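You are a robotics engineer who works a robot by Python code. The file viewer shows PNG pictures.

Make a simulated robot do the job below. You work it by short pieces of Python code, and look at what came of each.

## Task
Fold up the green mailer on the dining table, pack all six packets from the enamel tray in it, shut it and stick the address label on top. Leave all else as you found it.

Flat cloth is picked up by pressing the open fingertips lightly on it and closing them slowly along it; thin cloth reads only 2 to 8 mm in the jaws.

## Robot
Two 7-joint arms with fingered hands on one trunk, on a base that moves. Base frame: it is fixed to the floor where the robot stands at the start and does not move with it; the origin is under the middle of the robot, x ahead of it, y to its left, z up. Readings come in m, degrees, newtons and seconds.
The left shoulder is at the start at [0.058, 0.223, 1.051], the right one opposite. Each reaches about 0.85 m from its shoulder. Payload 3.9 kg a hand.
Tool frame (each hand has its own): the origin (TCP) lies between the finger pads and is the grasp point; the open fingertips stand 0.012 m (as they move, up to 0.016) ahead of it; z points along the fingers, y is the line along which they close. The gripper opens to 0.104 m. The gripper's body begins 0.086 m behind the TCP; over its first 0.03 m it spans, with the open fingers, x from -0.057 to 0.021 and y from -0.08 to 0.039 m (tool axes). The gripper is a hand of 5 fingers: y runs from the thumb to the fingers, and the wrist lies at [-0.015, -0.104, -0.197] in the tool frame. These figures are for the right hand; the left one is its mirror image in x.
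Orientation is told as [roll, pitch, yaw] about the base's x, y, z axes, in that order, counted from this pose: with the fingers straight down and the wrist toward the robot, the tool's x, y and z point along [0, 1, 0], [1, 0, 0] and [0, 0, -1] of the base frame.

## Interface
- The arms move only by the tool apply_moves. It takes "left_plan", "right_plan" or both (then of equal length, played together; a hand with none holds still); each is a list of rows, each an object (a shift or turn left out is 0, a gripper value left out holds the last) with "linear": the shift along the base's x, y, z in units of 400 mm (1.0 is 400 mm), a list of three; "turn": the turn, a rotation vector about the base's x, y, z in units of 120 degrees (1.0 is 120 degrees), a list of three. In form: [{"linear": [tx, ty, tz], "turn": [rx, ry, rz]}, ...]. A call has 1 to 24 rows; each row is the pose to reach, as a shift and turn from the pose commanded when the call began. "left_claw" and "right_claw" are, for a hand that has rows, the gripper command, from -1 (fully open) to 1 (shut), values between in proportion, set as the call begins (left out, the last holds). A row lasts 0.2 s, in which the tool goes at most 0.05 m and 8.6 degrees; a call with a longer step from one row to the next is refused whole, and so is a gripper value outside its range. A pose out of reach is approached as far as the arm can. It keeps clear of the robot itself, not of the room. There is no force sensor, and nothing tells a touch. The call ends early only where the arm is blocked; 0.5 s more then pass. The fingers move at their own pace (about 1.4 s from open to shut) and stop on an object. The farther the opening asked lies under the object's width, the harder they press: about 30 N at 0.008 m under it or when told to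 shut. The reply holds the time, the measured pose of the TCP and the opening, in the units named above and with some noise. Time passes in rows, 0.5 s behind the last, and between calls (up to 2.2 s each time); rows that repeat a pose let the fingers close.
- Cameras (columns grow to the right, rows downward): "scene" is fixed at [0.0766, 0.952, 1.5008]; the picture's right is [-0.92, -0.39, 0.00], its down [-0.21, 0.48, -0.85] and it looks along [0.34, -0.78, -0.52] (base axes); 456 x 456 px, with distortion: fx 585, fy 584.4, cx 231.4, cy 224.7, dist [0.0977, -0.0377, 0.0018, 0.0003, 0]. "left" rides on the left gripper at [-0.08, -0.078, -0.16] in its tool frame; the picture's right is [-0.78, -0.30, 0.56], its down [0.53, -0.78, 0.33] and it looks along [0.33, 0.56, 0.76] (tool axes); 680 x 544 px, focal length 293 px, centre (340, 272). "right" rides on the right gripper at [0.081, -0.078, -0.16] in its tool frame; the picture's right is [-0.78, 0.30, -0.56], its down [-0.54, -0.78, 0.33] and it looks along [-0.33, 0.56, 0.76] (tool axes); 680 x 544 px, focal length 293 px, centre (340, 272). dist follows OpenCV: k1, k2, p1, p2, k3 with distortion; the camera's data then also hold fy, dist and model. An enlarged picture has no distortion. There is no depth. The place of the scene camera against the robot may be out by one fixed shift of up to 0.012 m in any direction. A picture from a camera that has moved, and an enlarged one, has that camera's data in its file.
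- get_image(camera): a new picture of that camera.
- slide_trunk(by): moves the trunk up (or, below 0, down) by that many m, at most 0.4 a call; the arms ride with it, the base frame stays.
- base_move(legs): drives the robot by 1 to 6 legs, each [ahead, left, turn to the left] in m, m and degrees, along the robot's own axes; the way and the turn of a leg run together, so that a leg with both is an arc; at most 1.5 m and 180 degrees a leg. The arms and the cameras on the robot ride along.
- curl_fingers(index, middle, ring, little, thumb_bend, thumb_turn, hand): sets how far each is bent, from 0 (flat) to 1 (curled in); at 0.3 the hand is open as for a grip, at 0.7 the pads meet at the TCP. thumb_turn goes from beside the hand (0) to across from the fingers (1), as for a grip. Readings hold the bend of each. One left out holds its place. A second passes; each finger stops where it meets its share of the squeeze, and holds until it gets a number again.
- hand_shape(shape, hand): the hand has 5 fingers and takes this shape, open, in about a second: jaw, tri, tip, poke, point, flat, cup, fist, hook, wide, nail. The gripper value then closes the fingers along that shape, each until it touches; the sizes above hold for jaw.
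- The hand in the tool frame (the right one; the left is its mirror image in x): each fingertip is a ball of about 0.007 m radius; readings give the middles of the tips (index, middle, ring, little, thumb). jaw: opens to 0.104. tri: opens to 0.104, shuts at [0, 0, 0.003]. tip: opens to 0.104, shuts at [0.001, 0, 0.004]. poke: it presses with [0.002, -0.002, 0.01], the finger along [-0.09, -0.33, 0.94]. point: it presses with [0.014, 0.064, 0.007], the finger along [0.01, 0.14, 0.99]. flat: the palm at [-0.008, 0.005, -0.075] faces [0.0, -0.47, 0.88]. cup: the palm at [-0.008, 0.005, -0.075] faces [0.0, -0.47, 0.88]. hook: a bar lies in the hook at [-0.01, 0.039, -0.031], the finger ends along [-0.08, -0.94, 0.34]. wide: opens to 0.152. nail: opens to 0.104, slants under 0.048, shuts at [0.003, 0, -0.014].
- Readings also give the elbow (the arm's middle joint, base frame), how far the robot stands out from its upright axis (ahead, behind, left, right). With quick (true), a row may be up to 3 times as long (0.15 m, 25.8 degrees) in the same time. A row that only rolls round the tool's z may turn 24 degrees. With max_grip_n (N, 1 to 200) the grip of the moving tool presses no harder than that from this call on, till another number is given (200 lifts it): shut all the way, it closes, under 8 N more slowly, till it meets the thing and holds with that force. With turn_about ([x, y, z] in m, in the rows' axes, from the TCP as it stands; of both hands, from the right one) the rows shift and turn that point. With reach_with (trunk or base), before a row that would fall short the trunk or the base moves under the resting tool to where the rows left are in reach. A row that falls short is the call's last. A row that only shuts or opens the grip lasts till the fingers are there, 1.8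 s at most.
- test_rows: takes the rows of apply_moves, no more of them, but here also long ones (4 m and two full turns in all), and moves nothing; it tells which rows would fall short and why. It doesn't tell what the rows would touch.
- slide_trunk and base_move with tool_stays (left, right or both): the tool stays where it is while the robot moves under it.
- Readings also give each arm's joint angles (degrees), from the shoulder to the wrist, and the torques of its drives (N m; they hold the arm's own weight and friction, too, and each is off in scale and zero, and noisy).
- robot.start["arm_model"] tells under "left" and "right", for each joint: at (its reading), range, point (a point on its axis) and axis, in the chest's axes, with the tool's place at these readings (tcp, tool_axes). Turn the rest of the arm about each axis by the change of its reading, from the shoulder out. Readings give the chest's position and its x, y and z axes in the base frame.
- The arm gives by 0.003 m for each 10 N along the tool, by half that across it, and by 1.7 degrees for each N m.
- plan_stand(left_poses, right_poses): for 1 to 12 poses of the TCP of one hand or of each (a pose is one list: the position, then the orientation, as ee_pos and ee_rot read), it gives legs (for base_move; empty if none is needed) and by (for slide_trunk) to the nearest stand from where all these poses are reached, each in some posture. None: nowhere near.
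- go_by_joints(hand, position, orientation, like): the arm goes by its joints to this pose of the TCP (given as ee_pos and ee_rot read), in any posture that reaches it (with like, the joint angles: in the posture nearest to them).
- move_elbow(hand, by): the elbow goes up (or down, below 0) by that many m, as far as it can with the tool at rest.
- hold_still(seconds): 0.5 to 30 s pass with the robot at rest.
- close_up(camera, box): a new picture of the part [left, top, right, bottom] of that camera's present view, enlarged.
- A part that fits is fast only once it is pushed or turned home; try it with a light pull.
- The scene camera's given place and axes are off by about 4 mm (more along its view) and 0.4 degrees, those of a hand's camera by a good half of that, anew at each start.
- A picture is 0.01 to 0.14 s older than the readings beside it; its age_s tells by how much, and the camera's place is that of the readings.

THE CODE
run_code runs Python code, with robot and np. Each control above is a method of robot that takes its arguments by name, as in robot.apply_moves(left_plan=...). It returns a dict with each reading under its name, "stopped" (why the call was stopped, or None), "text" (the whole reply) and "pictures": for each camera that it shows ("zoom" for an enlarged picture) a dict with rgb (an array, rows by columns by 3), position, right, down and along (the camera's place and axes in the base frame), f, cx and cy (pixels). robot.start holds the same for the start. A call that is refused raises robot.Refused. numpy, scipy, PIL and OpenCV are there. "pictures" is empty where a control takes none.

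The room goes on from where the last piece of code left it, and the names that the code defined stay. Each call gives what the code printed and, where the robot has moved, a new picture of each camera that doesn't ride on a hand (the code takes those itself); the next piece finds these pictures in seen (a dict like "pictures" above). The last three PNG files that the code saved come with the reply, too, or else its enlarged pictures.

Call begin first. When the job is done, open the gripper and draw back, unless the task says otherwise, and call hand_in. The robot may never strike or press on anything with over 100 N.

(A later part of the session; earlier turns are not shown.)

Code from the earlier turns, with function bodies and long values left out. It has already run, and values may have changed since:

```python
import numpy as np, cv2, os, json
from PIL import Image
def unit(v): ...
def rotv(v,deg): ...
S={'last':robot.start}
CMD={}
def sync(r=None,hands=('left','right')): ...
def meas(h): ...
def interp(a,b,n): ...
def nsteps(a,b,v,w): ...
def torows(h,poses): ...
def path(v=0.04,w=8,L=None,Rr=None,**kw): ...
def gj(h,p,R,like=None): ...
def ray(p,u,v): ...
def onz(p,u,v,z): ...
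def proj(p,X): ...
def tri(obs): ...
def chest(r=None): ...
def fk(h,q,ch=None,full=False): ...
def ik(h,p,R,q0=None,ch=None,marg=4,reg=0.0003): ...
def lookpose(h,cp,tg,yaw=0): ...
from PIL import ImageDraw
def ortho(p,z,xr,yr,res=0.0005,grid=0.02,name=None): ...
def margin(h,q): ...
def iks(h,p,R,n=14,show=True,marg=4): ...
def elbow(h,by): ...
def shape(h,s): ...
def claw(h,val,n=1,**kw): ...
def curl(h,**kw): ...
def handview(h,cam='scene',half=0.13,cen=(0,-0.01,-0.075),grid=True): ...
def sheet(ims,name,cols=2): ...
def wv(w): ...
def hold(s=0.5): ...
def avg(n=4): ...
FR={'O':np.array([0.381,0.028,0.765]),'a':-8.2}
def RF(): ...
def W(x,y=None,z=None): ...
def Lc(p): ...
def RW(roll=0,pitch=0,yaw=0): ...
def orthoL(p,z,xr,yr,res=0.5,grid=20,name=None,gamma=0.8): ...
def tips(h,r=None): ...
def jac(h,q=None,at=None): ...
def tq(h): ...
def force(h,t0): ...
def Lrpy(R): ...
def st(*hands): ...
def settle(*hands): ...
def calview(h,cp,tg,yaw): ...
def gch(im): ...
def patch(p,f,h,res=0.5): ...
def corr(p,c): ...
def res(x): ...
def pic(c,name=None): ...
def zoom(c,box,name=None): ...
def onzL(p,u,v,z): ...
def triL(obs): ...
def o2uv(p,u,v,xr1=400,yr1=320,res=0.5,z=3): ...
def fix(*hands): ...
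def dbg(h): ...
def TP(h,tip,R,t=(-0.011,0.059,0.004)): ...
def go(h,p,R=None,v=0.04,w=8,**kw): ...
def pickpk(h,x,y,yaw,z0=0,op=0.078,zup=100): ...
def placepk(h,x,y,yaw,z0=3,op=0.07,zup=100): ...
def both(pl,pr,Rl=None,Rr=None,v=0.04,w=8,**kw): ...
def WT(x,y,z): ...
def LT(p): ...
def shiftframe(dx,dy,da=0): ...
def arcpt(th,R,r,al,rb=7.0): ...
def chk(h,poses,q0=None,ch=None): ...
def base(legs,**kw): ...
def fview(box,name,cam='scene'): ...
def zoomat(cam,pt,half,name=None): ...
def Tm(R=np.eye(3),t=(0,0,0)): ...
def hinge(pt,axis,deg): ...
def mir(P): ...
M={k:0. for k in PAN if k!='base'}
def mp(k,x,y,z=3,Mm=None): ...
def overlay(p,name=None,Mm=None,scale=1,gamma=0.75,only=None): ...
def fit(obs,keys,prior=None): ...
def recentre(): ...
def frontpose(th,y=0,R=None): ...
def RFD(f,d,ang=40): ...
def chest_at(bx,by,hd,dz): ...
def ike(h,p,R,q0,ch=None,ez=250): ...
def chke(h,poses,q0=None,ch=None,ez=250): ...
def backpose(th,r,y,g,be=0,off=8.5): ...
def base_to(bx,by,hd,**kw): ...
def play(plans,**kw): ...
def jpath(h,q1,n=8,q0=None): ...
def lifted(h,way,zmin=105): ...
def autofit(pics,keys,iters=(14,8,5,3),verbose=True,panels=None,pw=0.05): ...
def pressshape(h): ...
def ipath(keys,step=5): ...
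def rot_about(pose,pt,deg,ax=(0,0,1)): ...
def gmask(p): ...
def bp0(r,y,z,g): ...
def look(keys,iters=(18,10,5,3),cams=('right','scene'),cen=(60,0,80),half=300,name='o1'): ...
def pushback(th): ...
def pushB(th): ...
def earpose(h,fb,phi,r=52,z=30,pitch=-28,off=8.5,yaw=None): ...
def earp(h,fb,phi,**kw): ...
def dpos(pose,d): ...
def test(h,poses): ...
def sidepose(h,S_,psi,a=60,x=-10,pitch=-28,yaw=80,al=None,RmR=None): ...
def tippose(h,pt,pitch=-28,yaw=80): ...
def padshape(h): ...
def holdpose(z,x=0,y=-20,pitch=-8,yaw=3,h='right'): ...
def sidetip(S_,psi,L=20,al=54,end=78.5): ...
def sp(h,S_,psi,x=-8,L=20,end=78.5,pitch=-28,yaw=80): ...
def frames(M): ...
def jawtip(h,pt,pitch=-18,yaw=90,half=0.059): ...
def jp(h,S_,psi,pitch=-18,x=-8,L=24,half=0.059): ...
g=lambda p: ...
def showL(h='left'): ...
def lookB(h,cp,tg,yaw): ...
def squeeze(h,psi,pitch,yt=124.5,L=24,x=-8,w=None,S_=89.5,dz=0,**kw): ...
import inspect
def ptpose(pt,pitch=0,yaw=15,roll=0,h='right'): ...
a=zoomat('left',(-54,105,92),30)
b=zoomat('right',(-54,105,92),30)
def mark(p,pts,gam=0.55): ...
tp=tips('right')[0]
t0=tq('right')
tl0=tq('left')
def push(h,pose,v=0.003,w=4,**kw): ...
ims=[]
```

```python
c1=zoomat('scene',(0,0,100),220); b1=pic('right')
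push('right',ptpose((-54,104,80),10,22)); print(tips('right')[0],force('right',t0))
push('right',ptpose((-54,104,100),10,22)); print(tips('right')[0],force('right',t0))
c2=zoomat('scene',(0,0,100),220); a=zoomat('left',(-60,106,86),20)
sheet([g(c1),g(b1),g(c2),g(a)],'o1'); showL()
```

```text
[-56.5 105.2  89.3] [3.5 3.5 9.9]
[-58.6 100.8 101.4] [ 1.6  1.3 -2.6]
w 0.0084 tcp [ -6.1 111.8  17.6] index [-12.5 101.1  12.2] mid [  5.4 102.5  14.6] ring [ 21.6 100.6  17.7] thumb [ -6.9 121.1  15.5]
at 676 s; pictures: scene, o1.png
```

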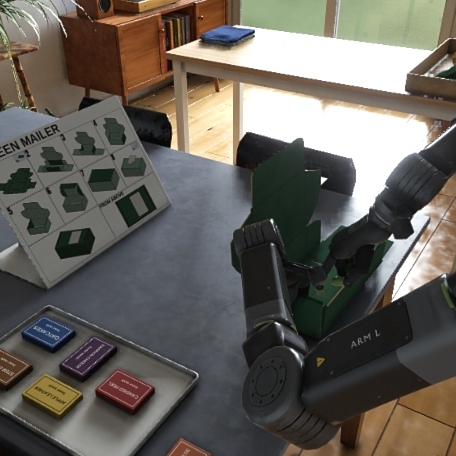

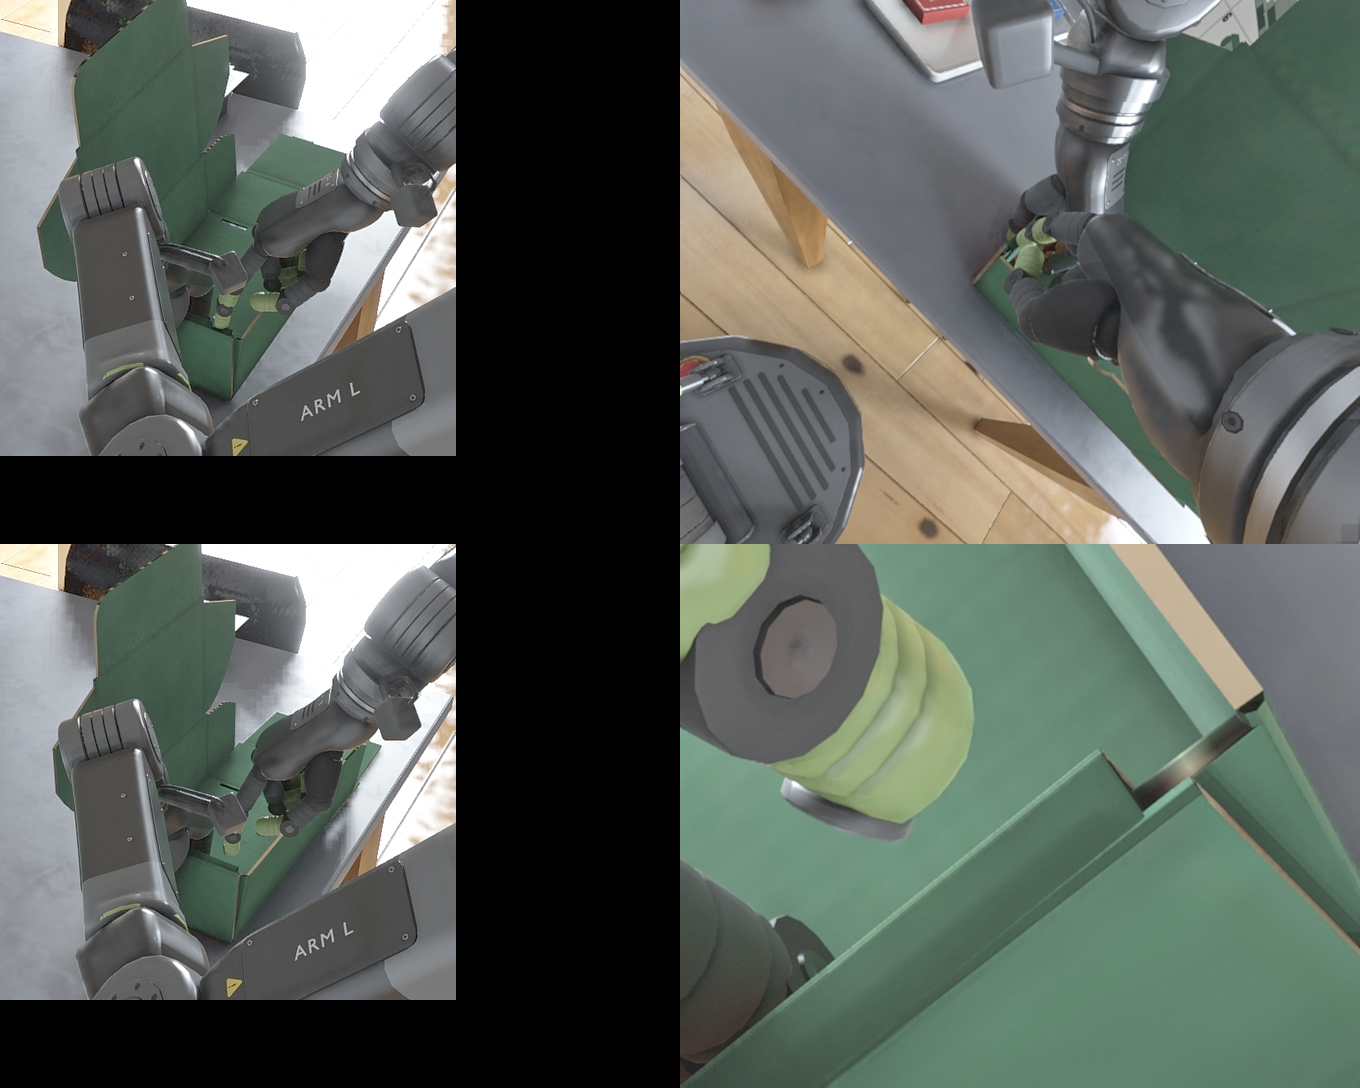

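```python
path(Rr=[ptpose((-58,100,140),10,22),ptpose((-55,20,160),0,50),(W(-20,-95,140),RW(12.5,-16.6,81.3)),(W(-5,-95,70),RW(12.5,-16.6,81.3))],v=0.035)
z1=zoomat('right',(-38,106,5),30); z5=zoomat('left',(-64,108,84),14); z6=zoomat('right',(-64,108,84),14); z7=zoomat('right',(10,104,20),80)
sheet([g(z1),g(z7),g(z5),g(z6)],'o1')
```

```text
at 679 s; pictures: scene, o1.png
```

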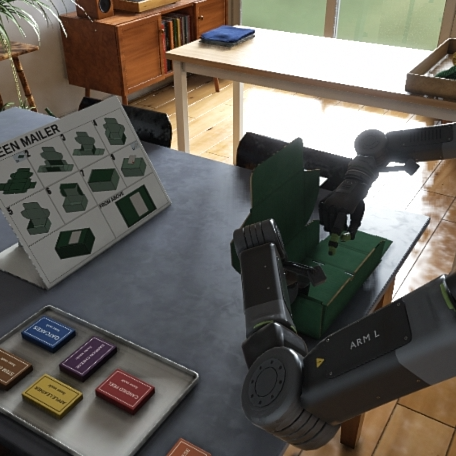

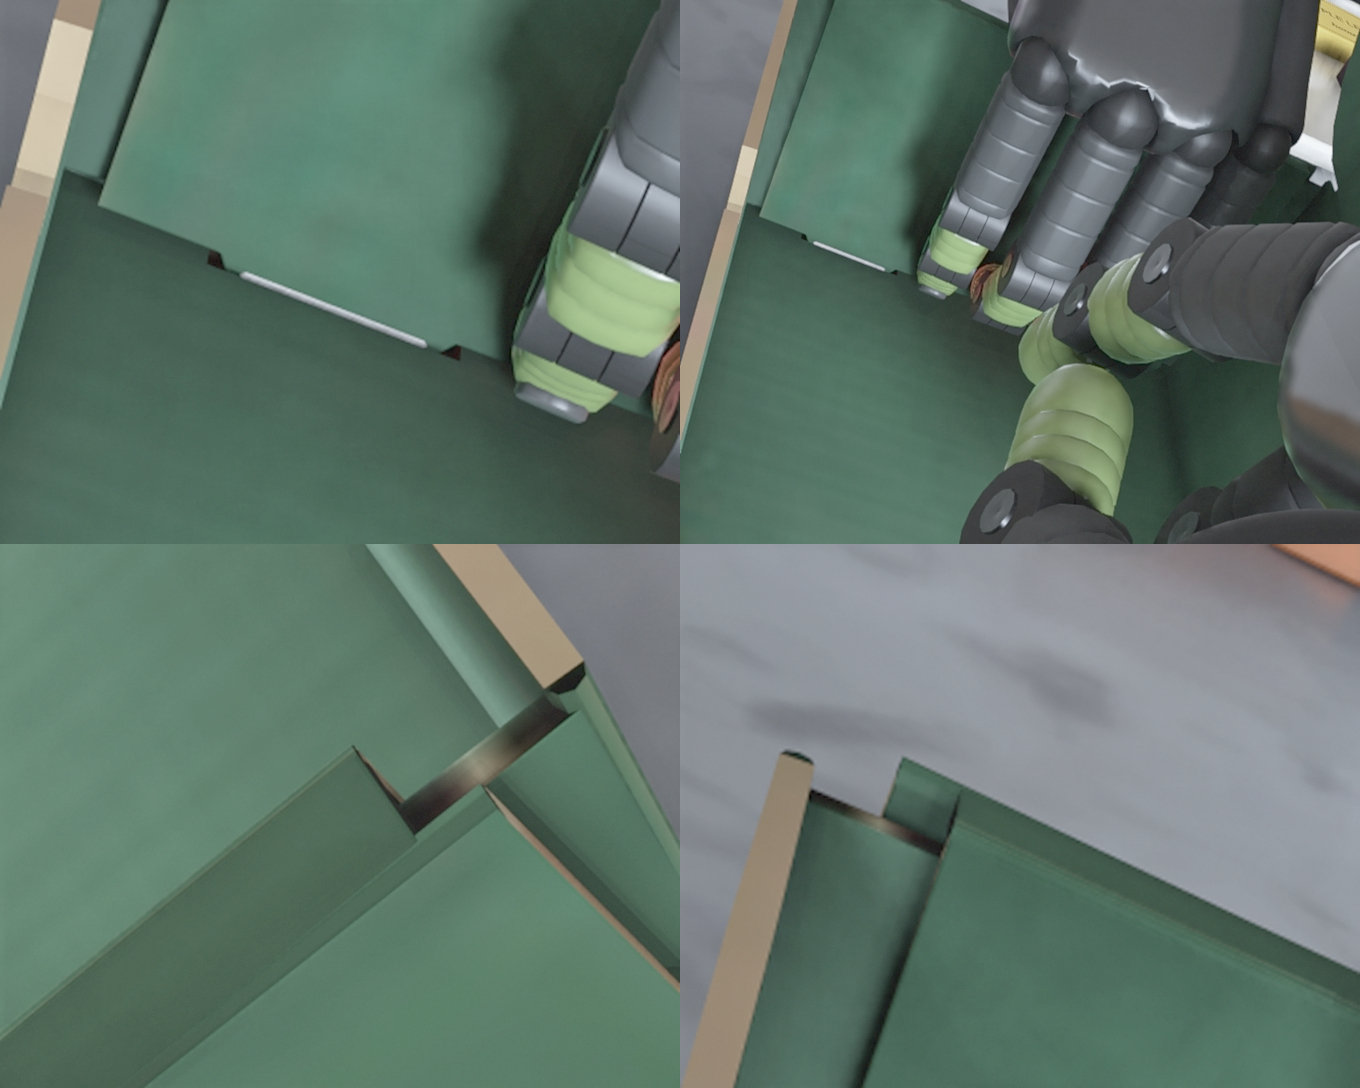

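```python
print(triL([(z5,354,746-544),(z6,954-680,820-544)]),triL([(z5,484,786-544),(z6,903-680,758-544)]))
ims=[]
for w_ in (0.013,0.020,0.035):
    claw('left',wv(w_),n=3); showL(); ims.append(g(zoomat('right',(-38,106,5),30)))
ims.append(g(zoomat('right',(-64,108,84),14)))
sheet(ims,'o1')
```

```text
(array([-67. , 104.2,  83.2]), [array([12.3, -8.5]), array([11.3,  3.7])]) (array([-71.6, 110.6,  82.7]), [array([12.1, -8.5]), array([10.4,  3.9])])
w 0.0113 tcp [ -5.9 111.3  17.3] index [-11.9 100.   11.2] mid [ 5.4 98.8 12.9] ring [20.5 98.6 17.3] thumb [ -5.9 123.   14.5]
w 0.0202 tcp [ -5.9 111.3  17.2] index [-11.4  96.6  11.4] mid [ 5.2 94.7 11.6] ring [21.1 95.  14.8] thumb [ -5.6 129.3  15.8]
w 0.0353 tcp [ -5.9 111.3  17.2] index [-11.6  87.9  10.1] mid [ 5.  87.  10.9] ring [23.  86.1 15.2] thumb [ -5.3 136.   16.7]
at 683 s; pictures: scene, o1.png
```

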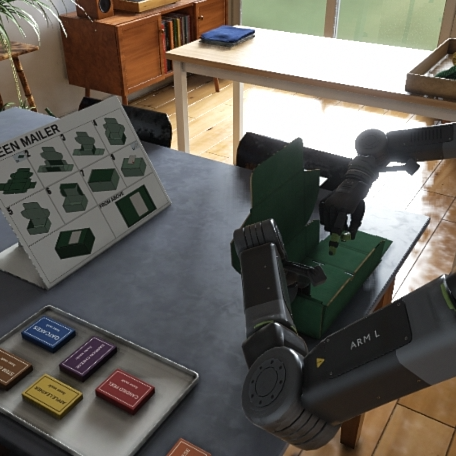

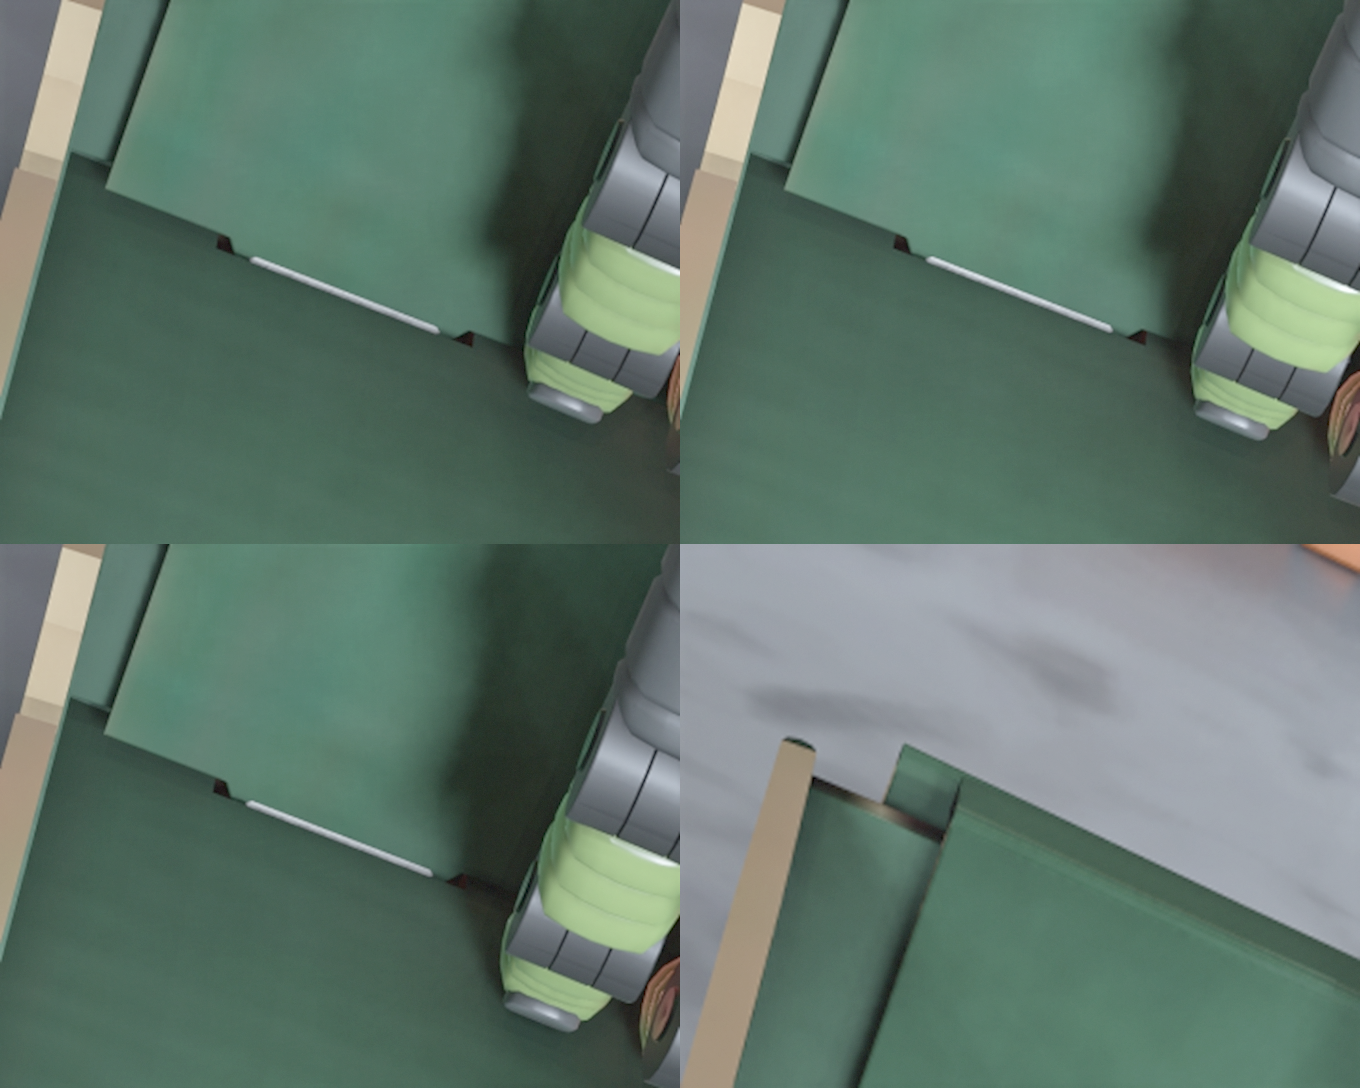

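```python
claw('left',wv(0.06),n=3,max_grip_n=200)
path(L=[dpos(CMD['left'],(0,8,60))],v=0.015); path(L=[dpos(CMD['left'],(-30,20,70))],v=0.03)
path(Rr=[(W(-5,-110,80),RW(5,-10,75))],v=0.03); shape('right','fist')
z1=zoomat('right',(0,106,10),75); z2=zoomat('right',(38,106,5),30)
M.update(x=0,y=-1,yaw=2.7,psiL=180,SL=90)
pics=look(['x','y','yaw','F','B'],cams=('right','scene','left'))
sheet([g(z1),g(z2)],'o2')
```

```text
{'x': 7.3, 'y': 2.9, 'yaw': 3.7, 'F': 88.0, 'B': 86.3} n 809 med 0.9
at 691 s; pictures: scene, o1.png, o2.png
```

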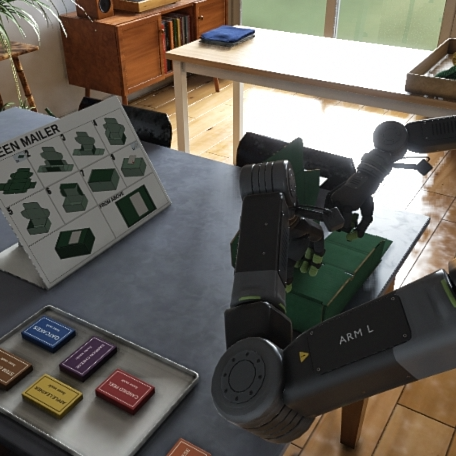

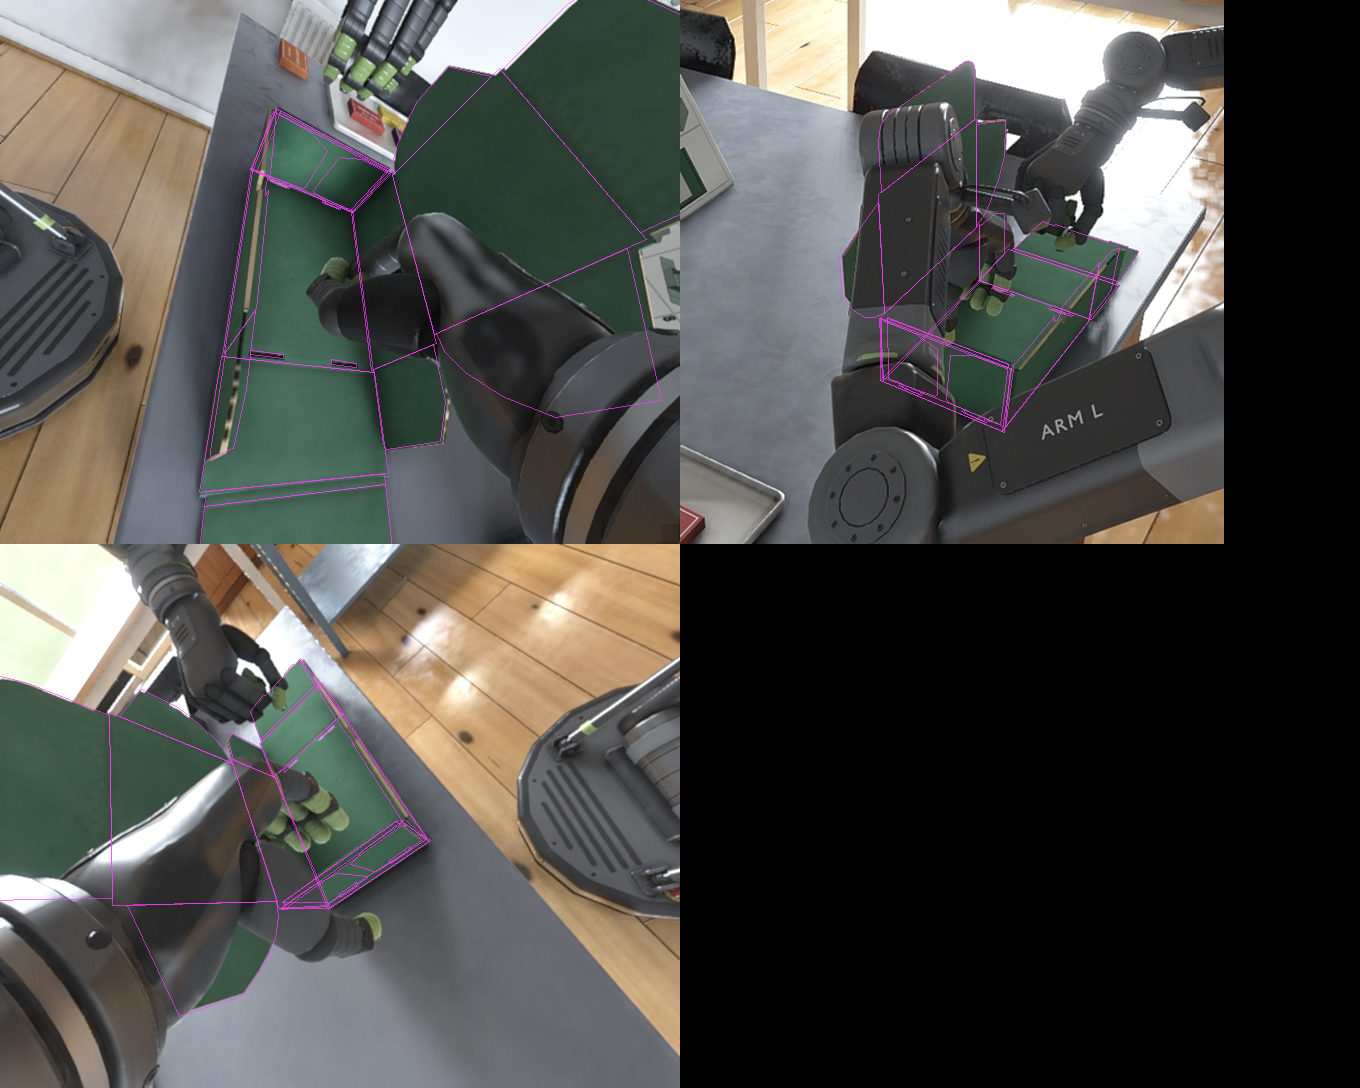

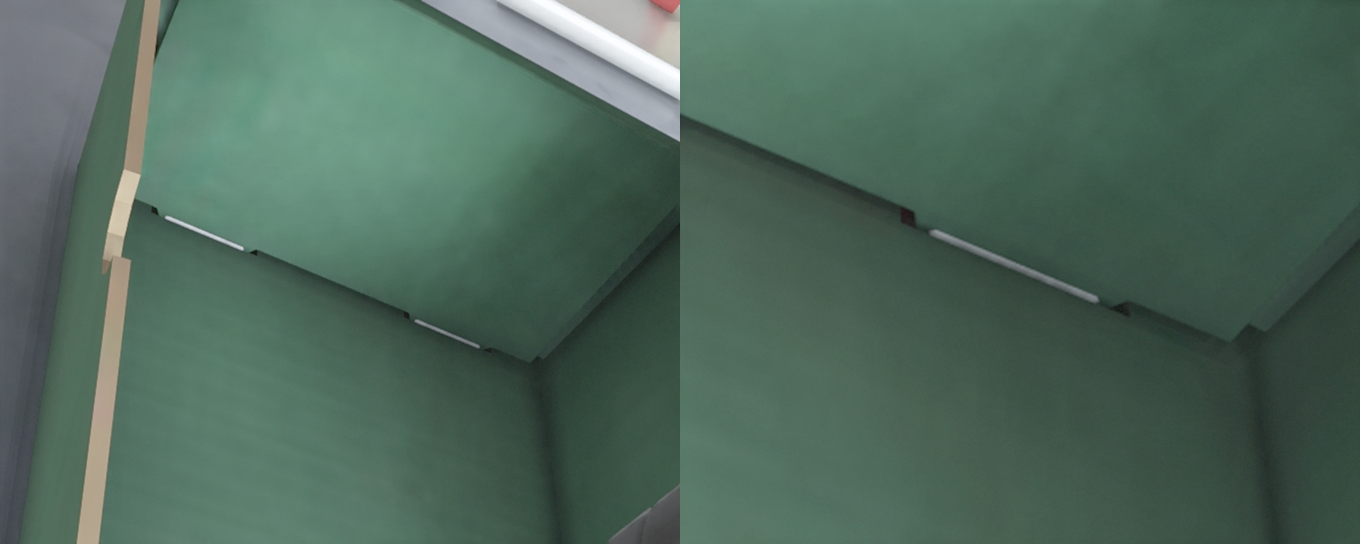

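```python
recentre(); print(FR)
for u,v in ((135,265),(298,425)):
    X=onz(b1,u,v,0.0); print('leg foot',LT(X),Lc(X))
x,y,h=S['last']['robot x, y, heading']
for zb in (0.15,0.25):
    print(zb,[np.round(rotv([0,0,1],-h)@(onz(b1,u,v,zb)-[x,y,0]),3)[:2] for u,v in ((182,420),(160,372),(75,338),(170,490),(145,540))])
print(Lc([x,y,0]),h-FR['a'])
ch=chest_at(-380,-150,18,1.19)
print('back ear');chke('right',[earp('right',1,p) for p in (0,40,80,128)],ch=ch)
print('front ear');chke('right',[earp('right',-1,p) for p in (0,40,80,128)],ch=ch)
print('hold');chke('left',[holdpose(0,0,20,-8,h='left')],ch=ch)
for cfg in ((-420,-110,14),(-450,-80,10)):
    ch=chest_at(*cfg,1.19); print(cfg)
    chke('right',[earp('right',1,p) for p in (0,40,80,128)]+[earp('right',-1,p) for p in (0,60,128)],ch=ch); chke('left',[holdpose(0,0,20,-8,h='left')],ch=ch)
```

```text
frame in table coords [-76.7 -12.6   0. ] -2.061091314802022
{'O': array([0.303 , 0.0245, 0.7605]), 'a': np.float64(-10.261091314802021)}
leg foot [-111.1  404.2 -760.5] [ -49.3  415.3 -760.5]
leg foot [-110.3 -320.8 -760.5] [ -22.5 -309.2 -760.5]
0.15 [array([ 0.253, -0.072]), array([0.262, 0.055]), array([0.157, 0.214]), array([ 0.17 , -0.189]), array([ 0.096, -0.239])]
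0.25 [array([ 0.253, -0.057]), array([0.261, 0.055]), array([0.168, 0.196]), array([ 0.18, -0.16]), array([ 0.114, -0.205])]
[-460.9  127.5 -760.5] -12.638908685197977
back ear
   [ 106.2 -216.    -1.6] [  38.   49.  -58.   69.  136.  -60. -103.] 28 0.0 elbow [ -85. -534.  250.] wrist [ 153. -395.  124.]
   [  58.9 -215.6    3.5] [ 21.  56. -46.  94. 120. -40. -82.] 44 0.0 elbow [-140. -583.  250.] wrist [  68. -389.  144.]
   [  22.6 -192.4   14.3] [ 17.  57. -46. 112.  71. -32. -27.] 32 0.0 elbow [-152. -590.  250.] wrist [   2. -338.  183.]
   [   9.8 -148.3   19.9] [ 31.  53. -65. 120.  30. -41.  26.] 24 0.0 elbow [-111. -561.  250.] wrist [ -38. -271.  201.]
front ear
   [ -90.5 -227.5   19.9] [-17.  57. -25. 134.  39. -39.  -5.] 10 0.0 elbow [-249. -626.  250.] wrist [-121. -356.  201.]
   [ -55.1 -220.8   19.9] [ -6.  59. -31. 129.  45. -39.  -5.] 15 0.0 elbow [-216. -618.  250.] wrist [ -86. -349.  201.]
   [ -32.3 -192.9   19.9] [ 11.  59. -46. 125.  42. -38.   3.] 19 0.0 elbow [-170. -600.  250.] wrist [ -63. -321.  201.]
   [ -35.8 -150.2   19.9] [ 27.  55. -65. 124.  32. -40.  18.] 20 0.0 elbow [-124. -572.  250.] wrist [ -66. -278.  201.]
hold
   [-39.3  19.1  -1.5] [ 52.  38. -97. 118.   1. -65.  80.] 26 0.0 elbow [-292.  309.  250.] wrist [-169.   41.  179.]
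(-420, -110, 14)
   [ 106.2 -216.    -1.6] [  47.   40.  -60.   49.  135.  -73. -108.] 29 0.0 elbow [-113. -465.  250.] wrist [ 153. -395.  124.]
   [  58.9 -215.6    3.5] [ 31.  52. -51.  80. 125. -50. -90.] 39 0.0 elbow [-176. -535.  250.] wrist [  68. -389.  144.]
   [  22.6 -192.4   14.3] [ 24.  55. -46. 102.  88. -38. -46.] 42 0.0 elbow [-201. -553.  250.] wrist [   2. -338.  183.]
   [   9.8 -148.3   19.9] [ 32.  53. -59. 112.  48. -38.   5.] 32 0.0 elbow [-177. -536.  250.] wrist [ -38. -271.  201.]
   [ -90.5 -227.5   19.9] [-12.  58. -21. 126.  60. -41. -24.] 18 0.0 elbow [-305. -592.  250.] wrist [-121. -356.  201.]
   [ -41.2 -208.9   19.9] [  7.  58. -35. 118.  64. -40. -21.] 26 0.0 elbow [-250. -577.  250.] wrist [ -72. -337.  201.]
   [ -35.8 -150.2   19.9] [ 26.  55. -57. 117.  52. -38.  -4.] 27 0.0 elbow [-194. -549.  250.] wrist [ -66. -278.  201.]
   [-39.3  19.1  -1.5] [ 55.  32. -98. 112.   4. -68.  84.] 32 0.0 elbow [-270.  318.  250.] wrist [-169.   41.  179.]
(-450, -80, 10)
   [ 106.2 -216.    -1.6] [  60.   21.  -58.    7.  128.  -92. -122.] 5 0.0009 elbow [-109. -347.  270.] wrist [ 152. -395.  124.]
   [  58.9 -215.6    3.5] [ 41.  46. -55.  67. 127. -58. -95.] 37 0.0 elbow [-198. -490.  250.] wrist [  68. -389.  144.]
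   [  22.6 -192.4   14.3] [ 32.  52. -50.  92.  97. -43. -57.] 52 0.0 elbow [-232. -518.  250.] wrist [   2. -338.  183.]
   [   9.8 -148.3   19.9] [ 36.  50. -59. 104.  62. -38. -10.] 40 0.0 elbow [-220. -509.  250.] wrist [ -38. -271.  201.]
   [ -90.5 -227.5   19.9] [ -1.  58. -25. 118.  73. -43. -35.] 26 0.0 elbow [-336. -564.  250.] wrist [-121. -356.  201.]
   [ -41.2 -208.9   19.9] [ 17.  57. -39. 110.  76. -43. -34.] 34 0.0 elbow [-284. -548.  250.] wrist [ -72. -337.  201.]
   [ -35.8 -150.2   19.9] [ 31.  53. -56. 109.  66. -39. -19.] 35 0.0 elbow [-239. -523.  250.] wrist [ -66. -278.  201.]
   [-39.3  19.1  -1.5] [ 56.  28. -97. 108.   6. -70.  86.] 36 0.0 elbow [-258.  322.  250.] wrist [-169.   41.  179.]
at 691 s; pictures: none, as the robot has not moved
```

```python
print('shelf foot',Lc(onz(pics[2],345,111,0.0)))
path(L=[(W(-60,130,190),RW(0,0,-60))],Rr=[(W(-40,-150,170),RW(0,-10,70))],v=0.035)
st()
a=pic('left'); b=pic('right'); sheet([g(a),g(b)],'o1')
```

```text
shelf foot [ -159.1 -1219.2  -760.5]
L tcp [-58.  127.  190.8] rpy [  0.3  -0.2 -60. ] err [ 2.  -3.   0.8] w 0.0591 bend [0.47, 0.47, 0.47, 0.47, 0.48, 1.0] q [ 40  34 -38 126  52 -88  14]
R tcp [ -42.7 -150.1  171.6] rpy [  0.1 -10.3  69.9] err [-2.7 -0.1  1.6] w 0.0002 bend [1.0, 1.0, 1.0, 1.0, 0.86, 0.85] q [ 75  56 -82  92 120 -55 -60]
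at 692 s; pictures: scene, o1.png
```

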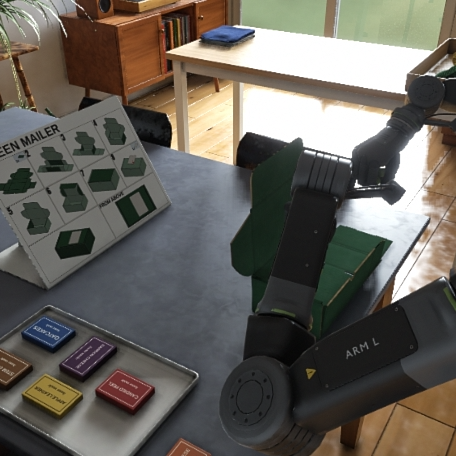

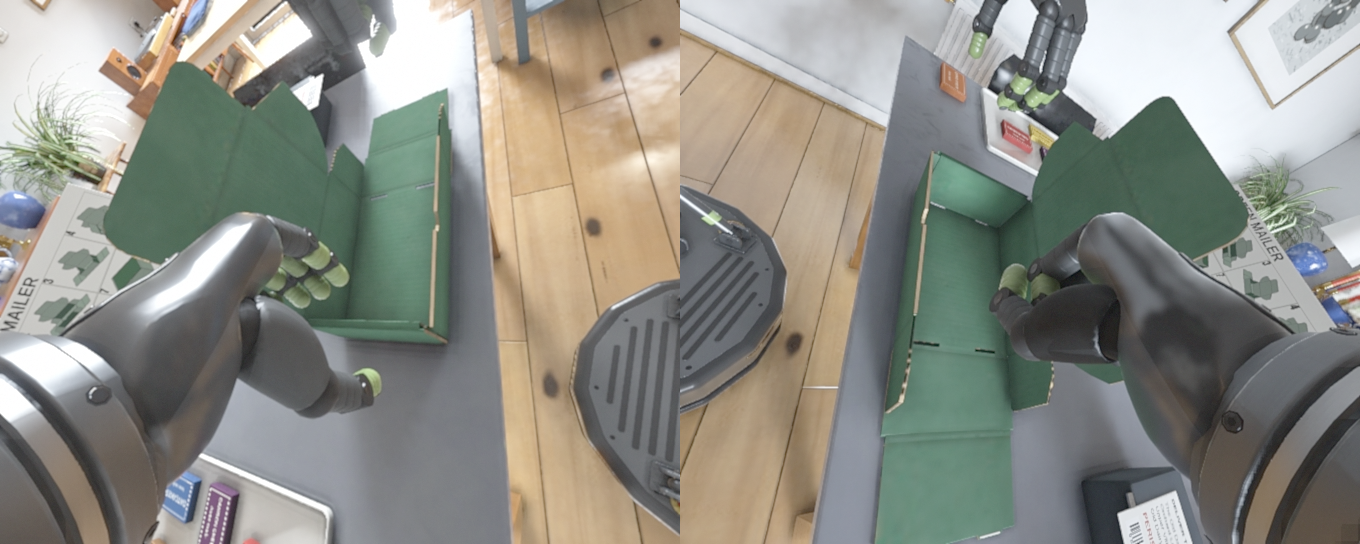

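```python
d1=zoom('right',[380,424,530,544]); 
path(Rr=[(W(0,-260,200),RW(0,-10,50))],v=0.035)
d2=zoomat('right',(210,-310,40),110); d2f=pic('right')
sheet([g(d1),g(d2),g(d2f)],'o1')
```

```text
at 694 s; pictures: scene, o1.png
```

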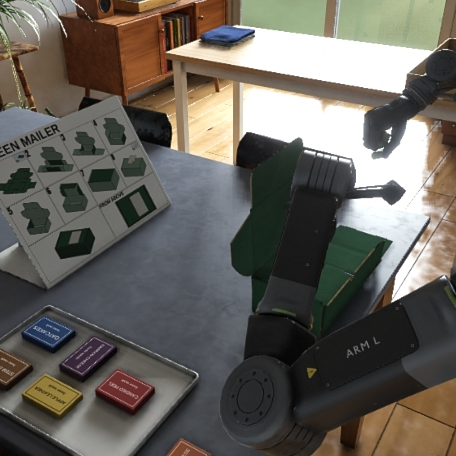

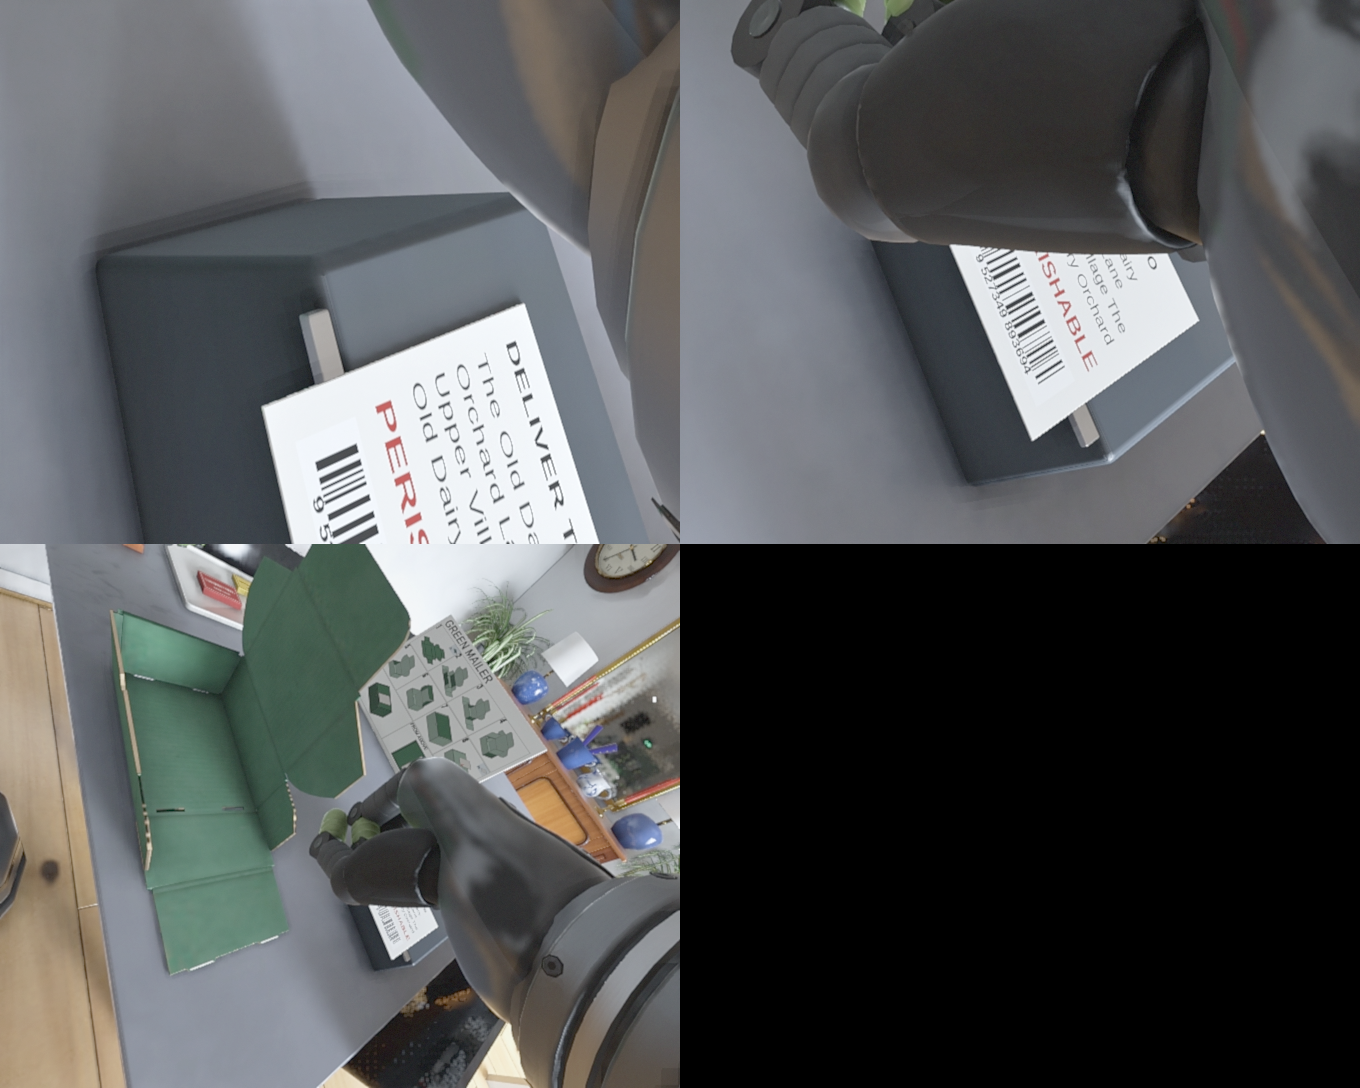

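```python
path(Rr=[(W(20,-190,200),RW(0,0,60))],v=0.035)
d3=zoomat('right',(200,-330,60),90); d3f=pic('right')
path(Rr=[(W(60,-400,210),RW(0,0,0))],v=0.04)
d4=zoomat('right',(200,-330,60),90); d4f=pic('right')
sheet([g(d3),g(d4),g(d3f),g(d4f)],'o1')
```

```text
at 697 s; pictures: scene, o1.png
```

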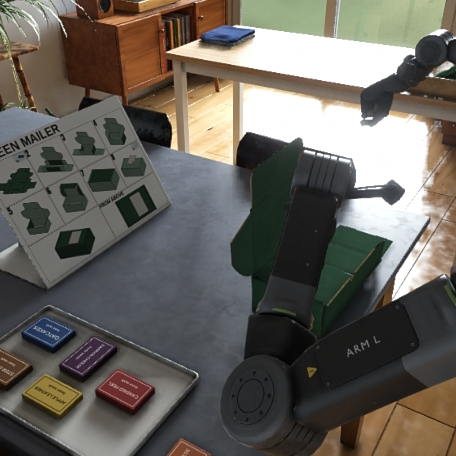

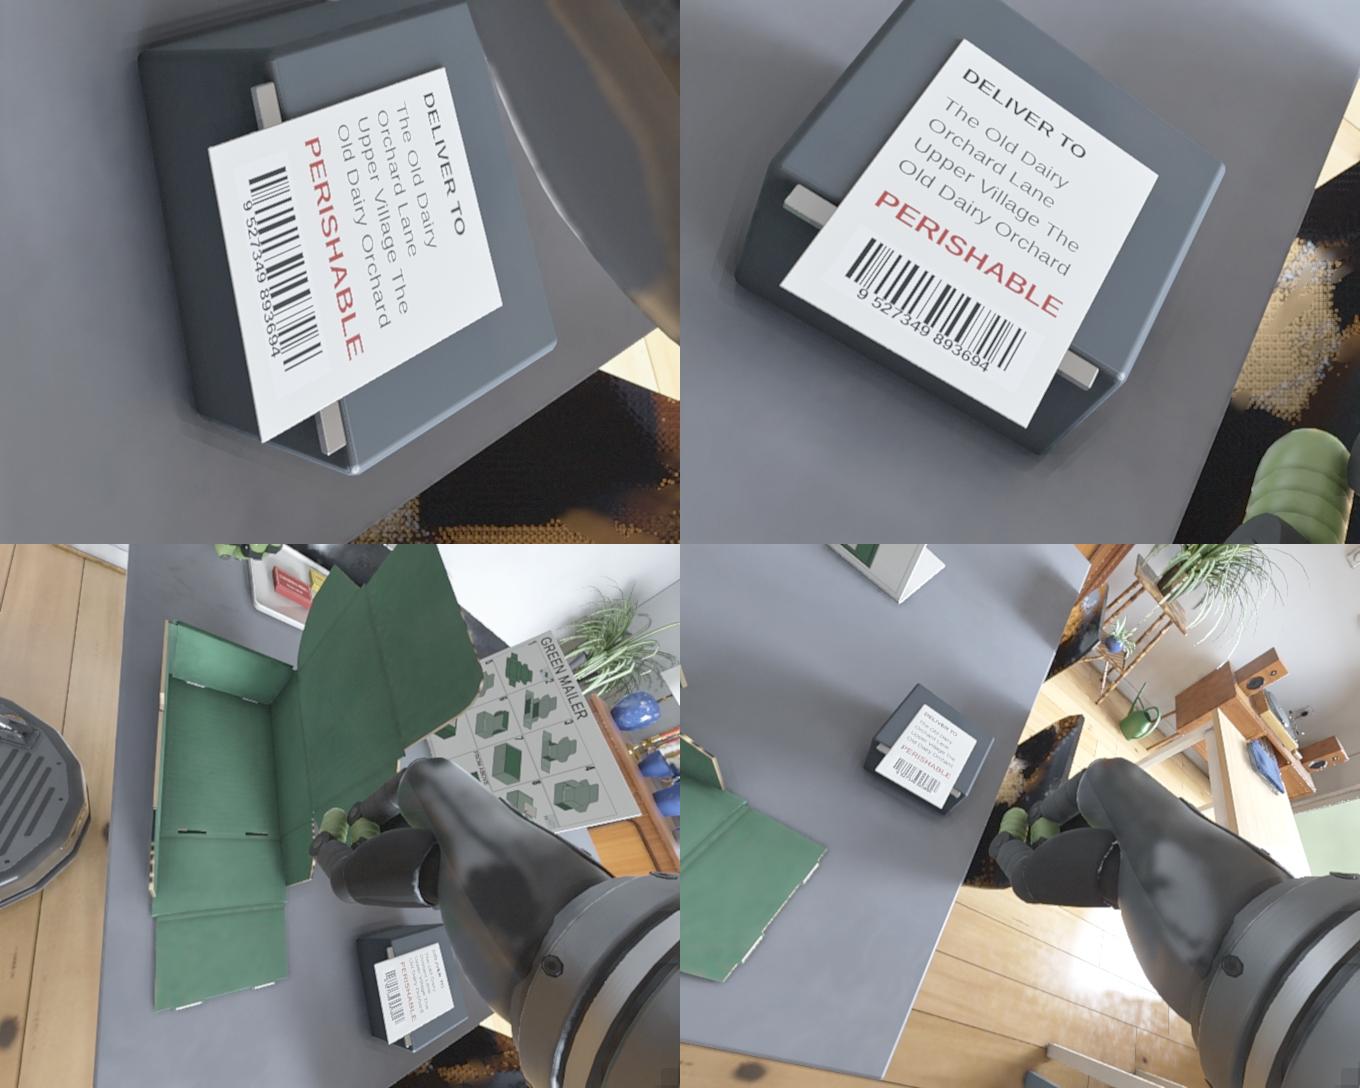

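```python
LAB={}
for n,p,q in (('fl',(208,147),(100,286)),('fr',(262,442),(348,428)),('br',(503,305),(479,176)),('bl',(444,68),(283,39)),('disp tfr',(354,470),(442,377)),('disp tbr',(556,343),(545,168)),('disp tfl',(270,60),(91,168)),('bar l',(251,86),(104,205)),('bar r',(327,452),(408,388)),('foot l',(138,50),(55,277))):
    X,e=tri([(d3,*p),(d4,*q)]); LAB[n]=X; print(n,'table',LT(X),'world',np.round(X,4),np.round(e,1).tolist())
print(np.linalg.norm(LAB['fl']-LAB['fr']),np.linalg.norm(LAB['bl']-LAB['br']),np.linalg.norm(LAB['fl']-LAB['bl']),np.linalg.norm(LAB['fr']-LAB['br']))
```

```text
fl table [  52.  -296.6   77.3] world [ 0.3899 -0.2749  0.8378] [[-0.3, 0.3], [-0.0, -0.5]]
fr table [  52.8 -373.    76.6] world [ 0.3798 -0.3507  0.8371] [[-0.0, 0.0], [-0.0, -0.0]]
br table [ 165.  -372.2   78.5] world [ 0.4909 -0.3659  0.839 ] [[-0.2, 0.1], [0.0, -0.2]]
bl table [ 163.3 -296.4   79.6] world [ 0.5    -0.2906  0.8401] [[0.2, -0.2], [-0.0, 0.3]]
disp tfr table [  86.6 -392.    75.1] world [ 0.4105 -0.3744  0.8356] [[0.7, -0.8], [0.0, 0.9]]
disp tbr table [ 191.1 -392.4   75.2] world [ 0.5139 -0.3897  0.8357] [[-0.9, 0.9], [0.1, -1.2]]
disp tfl table [  80.5 -277.5   80.9] world [ 0.4208 -0.2601  0.8414] [[0.2, -0.2], [0.0, 0.3]]
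bar l table [  77.1 -284.5   73.5] world [ 0.4164 -0.2666  0.834 ] [[0.2, -0.1], [0.0, 0.2]]
bar r table [  75.6 -383.4   76.9] world [ 0.4009 -0.3643  0.8374] [[-0.1, 0.2], [-0.0, -0.2]]
foot l table [  88.1 -274.9    0.8] world [ 0.4287 -0.2587  0.7613] [[-0.1, 0.1], [-0.0, -0.1]]
0.07642978015877386 0.07582911116919752 0.11124576972597762 0.11216224777222611
at 697 s; pictures: none, as the robot has not moved
```

```python
path(L=[(W(-10,109.5,135),RW(0,0,-90))],Rr=[(W(-40,-200,210),RW(0,-5,50))],v=0.035,left_claw=wv(0.045))
fix('left')
go('left',(-10,109.5,52),v=0.015); fix('left'); showL()
claw('left',1,n=3,max_grip_n=12); hold(0.5); showL()
pics=look(['x','y','yaw'],cams=('right','scene','left'))
```

```text
w 0.0437 tcp [ -8.9 109.9  54.9] index [-15.3  79.8  51.7] mid [ 2.7 80.7 50.8] ring [19.1 80.2 54.7] thumb [ -7.6 139.8  52. ]
w 0.0043 tcp [ -9.1 110.   54.9] index [-15.1 101.9  51.9] mid [  1.5 102.6  50.1] ring [ 18.  105.   53.6] thumb [ -9.4 121.9  51.9]
{'x': 8.8, 'y': 5.0, 'yaw': 5.4} n 940 med 0.84
at 705 s; pictures: scene, o1.png
```

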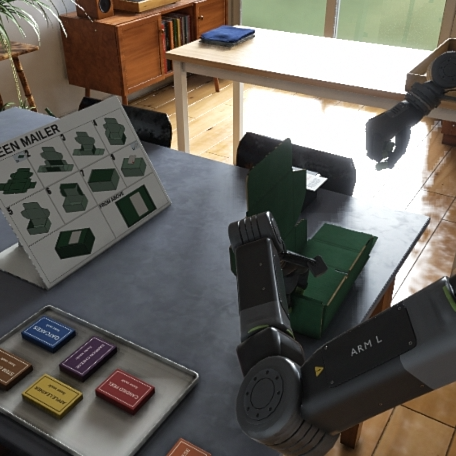

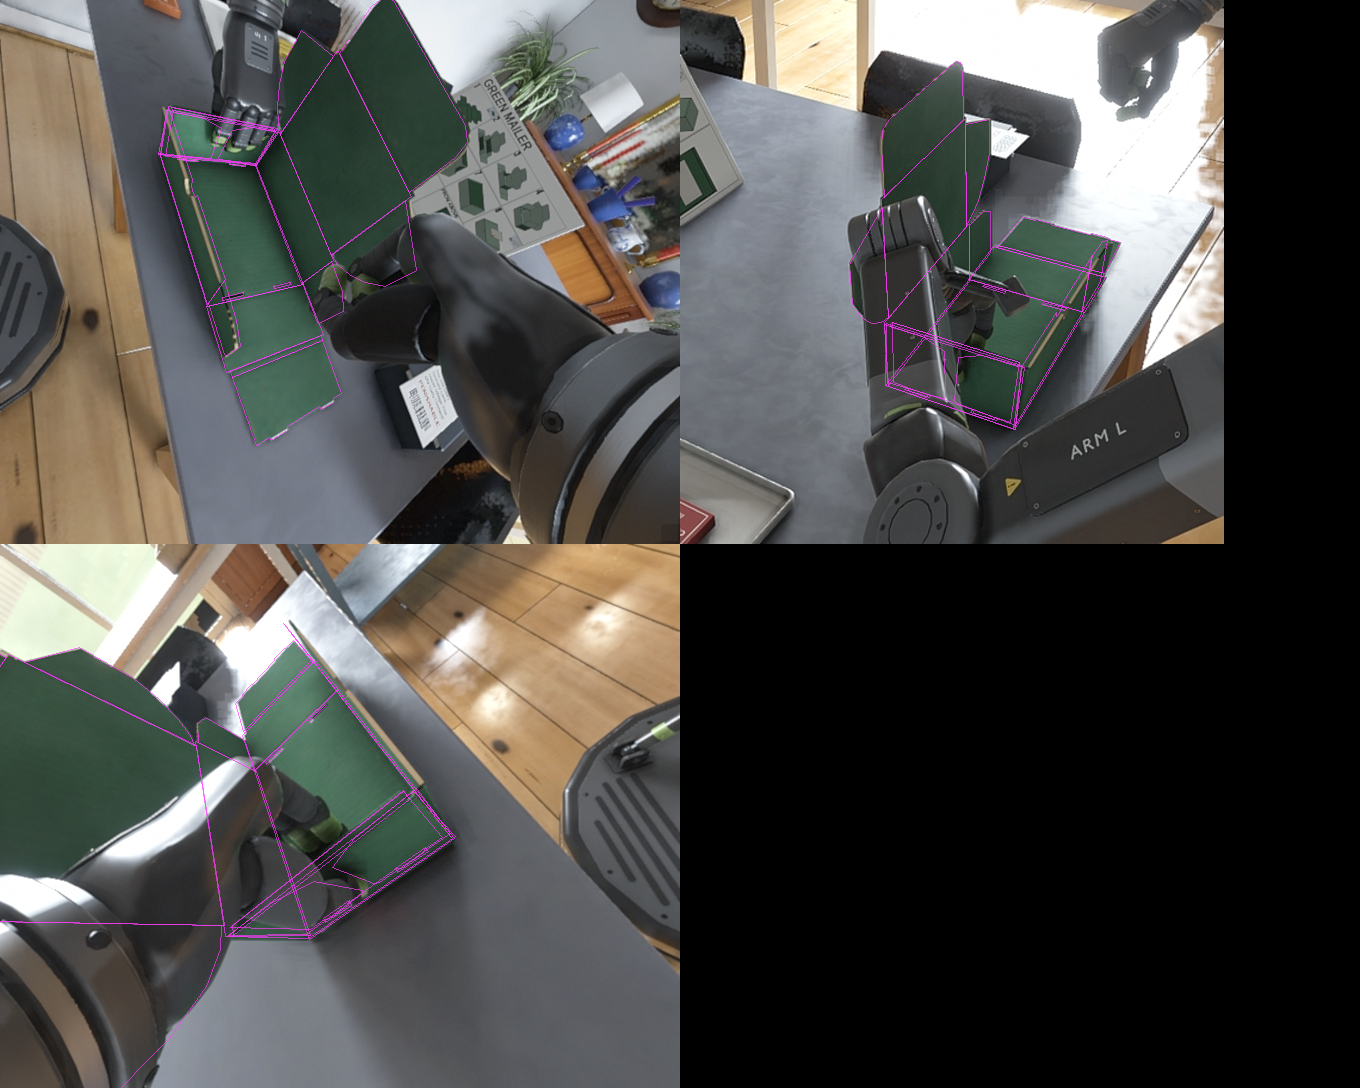

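```python
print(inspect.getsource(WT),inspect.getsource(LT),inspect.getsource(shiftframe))
def carry(h,tx,ty,tyaw,v=0.012,w=2):
    "slide the box held by h to table pose"
    cur=W(M['x'],M['y'],0); da=(-8.2+tyaw)-(FR['a']+M['yaw']); Q=rotv([0,0,1],da); tg=WT(tx,ty,0)
    p,R=CMD[h]; pose=(tg+Q@(p-cur),Q@R); chke(h,[pose]); return pose
pose=carry('left',-70,138,-12)
print(LT(pose[0]))
```

```text
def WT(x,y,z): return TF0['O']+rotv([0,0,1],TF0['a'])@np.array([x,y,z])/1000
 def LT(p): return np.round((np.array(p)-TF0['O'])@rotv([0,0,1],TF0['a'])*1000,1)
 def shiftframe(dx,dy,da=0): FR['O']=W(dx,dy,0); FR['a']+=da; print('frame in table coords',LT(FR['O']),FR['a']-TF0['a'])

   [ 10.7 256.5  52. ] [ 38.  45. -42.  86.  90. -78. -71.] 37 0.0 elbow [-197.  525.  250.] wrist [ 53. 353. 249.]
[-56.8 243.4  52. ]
at 705 s; pictures: none, as the robot has not moved
```

```python
print('elbow',LT(np.array(S['last']['left_elbow'])))
path(L=[pose],Rr=[(W(-70,-70,220),RW(0,-5,45))],v=0.012,w=2); showL(); print('elbow',LT(np.array(S['last']['left_elbow'])))
FR['O']=WT(-70,138,0); FR['a']=-8.2-12; M.update(x=0.,y=0.,yaw=0.)
pics=look(['x','y','yaw','F'],cams=('right','scene','left'))
```

```text
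elbow [-244.3  443.1  209.3]
w 0.0043 tcp [ 12.5 255.5  54. ] index [  5.5 249.   50. ] mid [ 21.8 246.6  49.7] ring [ 37.1 245.   53.8] thumb [ 15.2 267.1  51. ]
elbow [-258.4  514.9  241. ]
{'x': 7.6, 'y': -0.2, 'yaw': 3.8, 'F': 85.6} n 950 med 0.7
at 708 s; pictures: scene, o1.png
```

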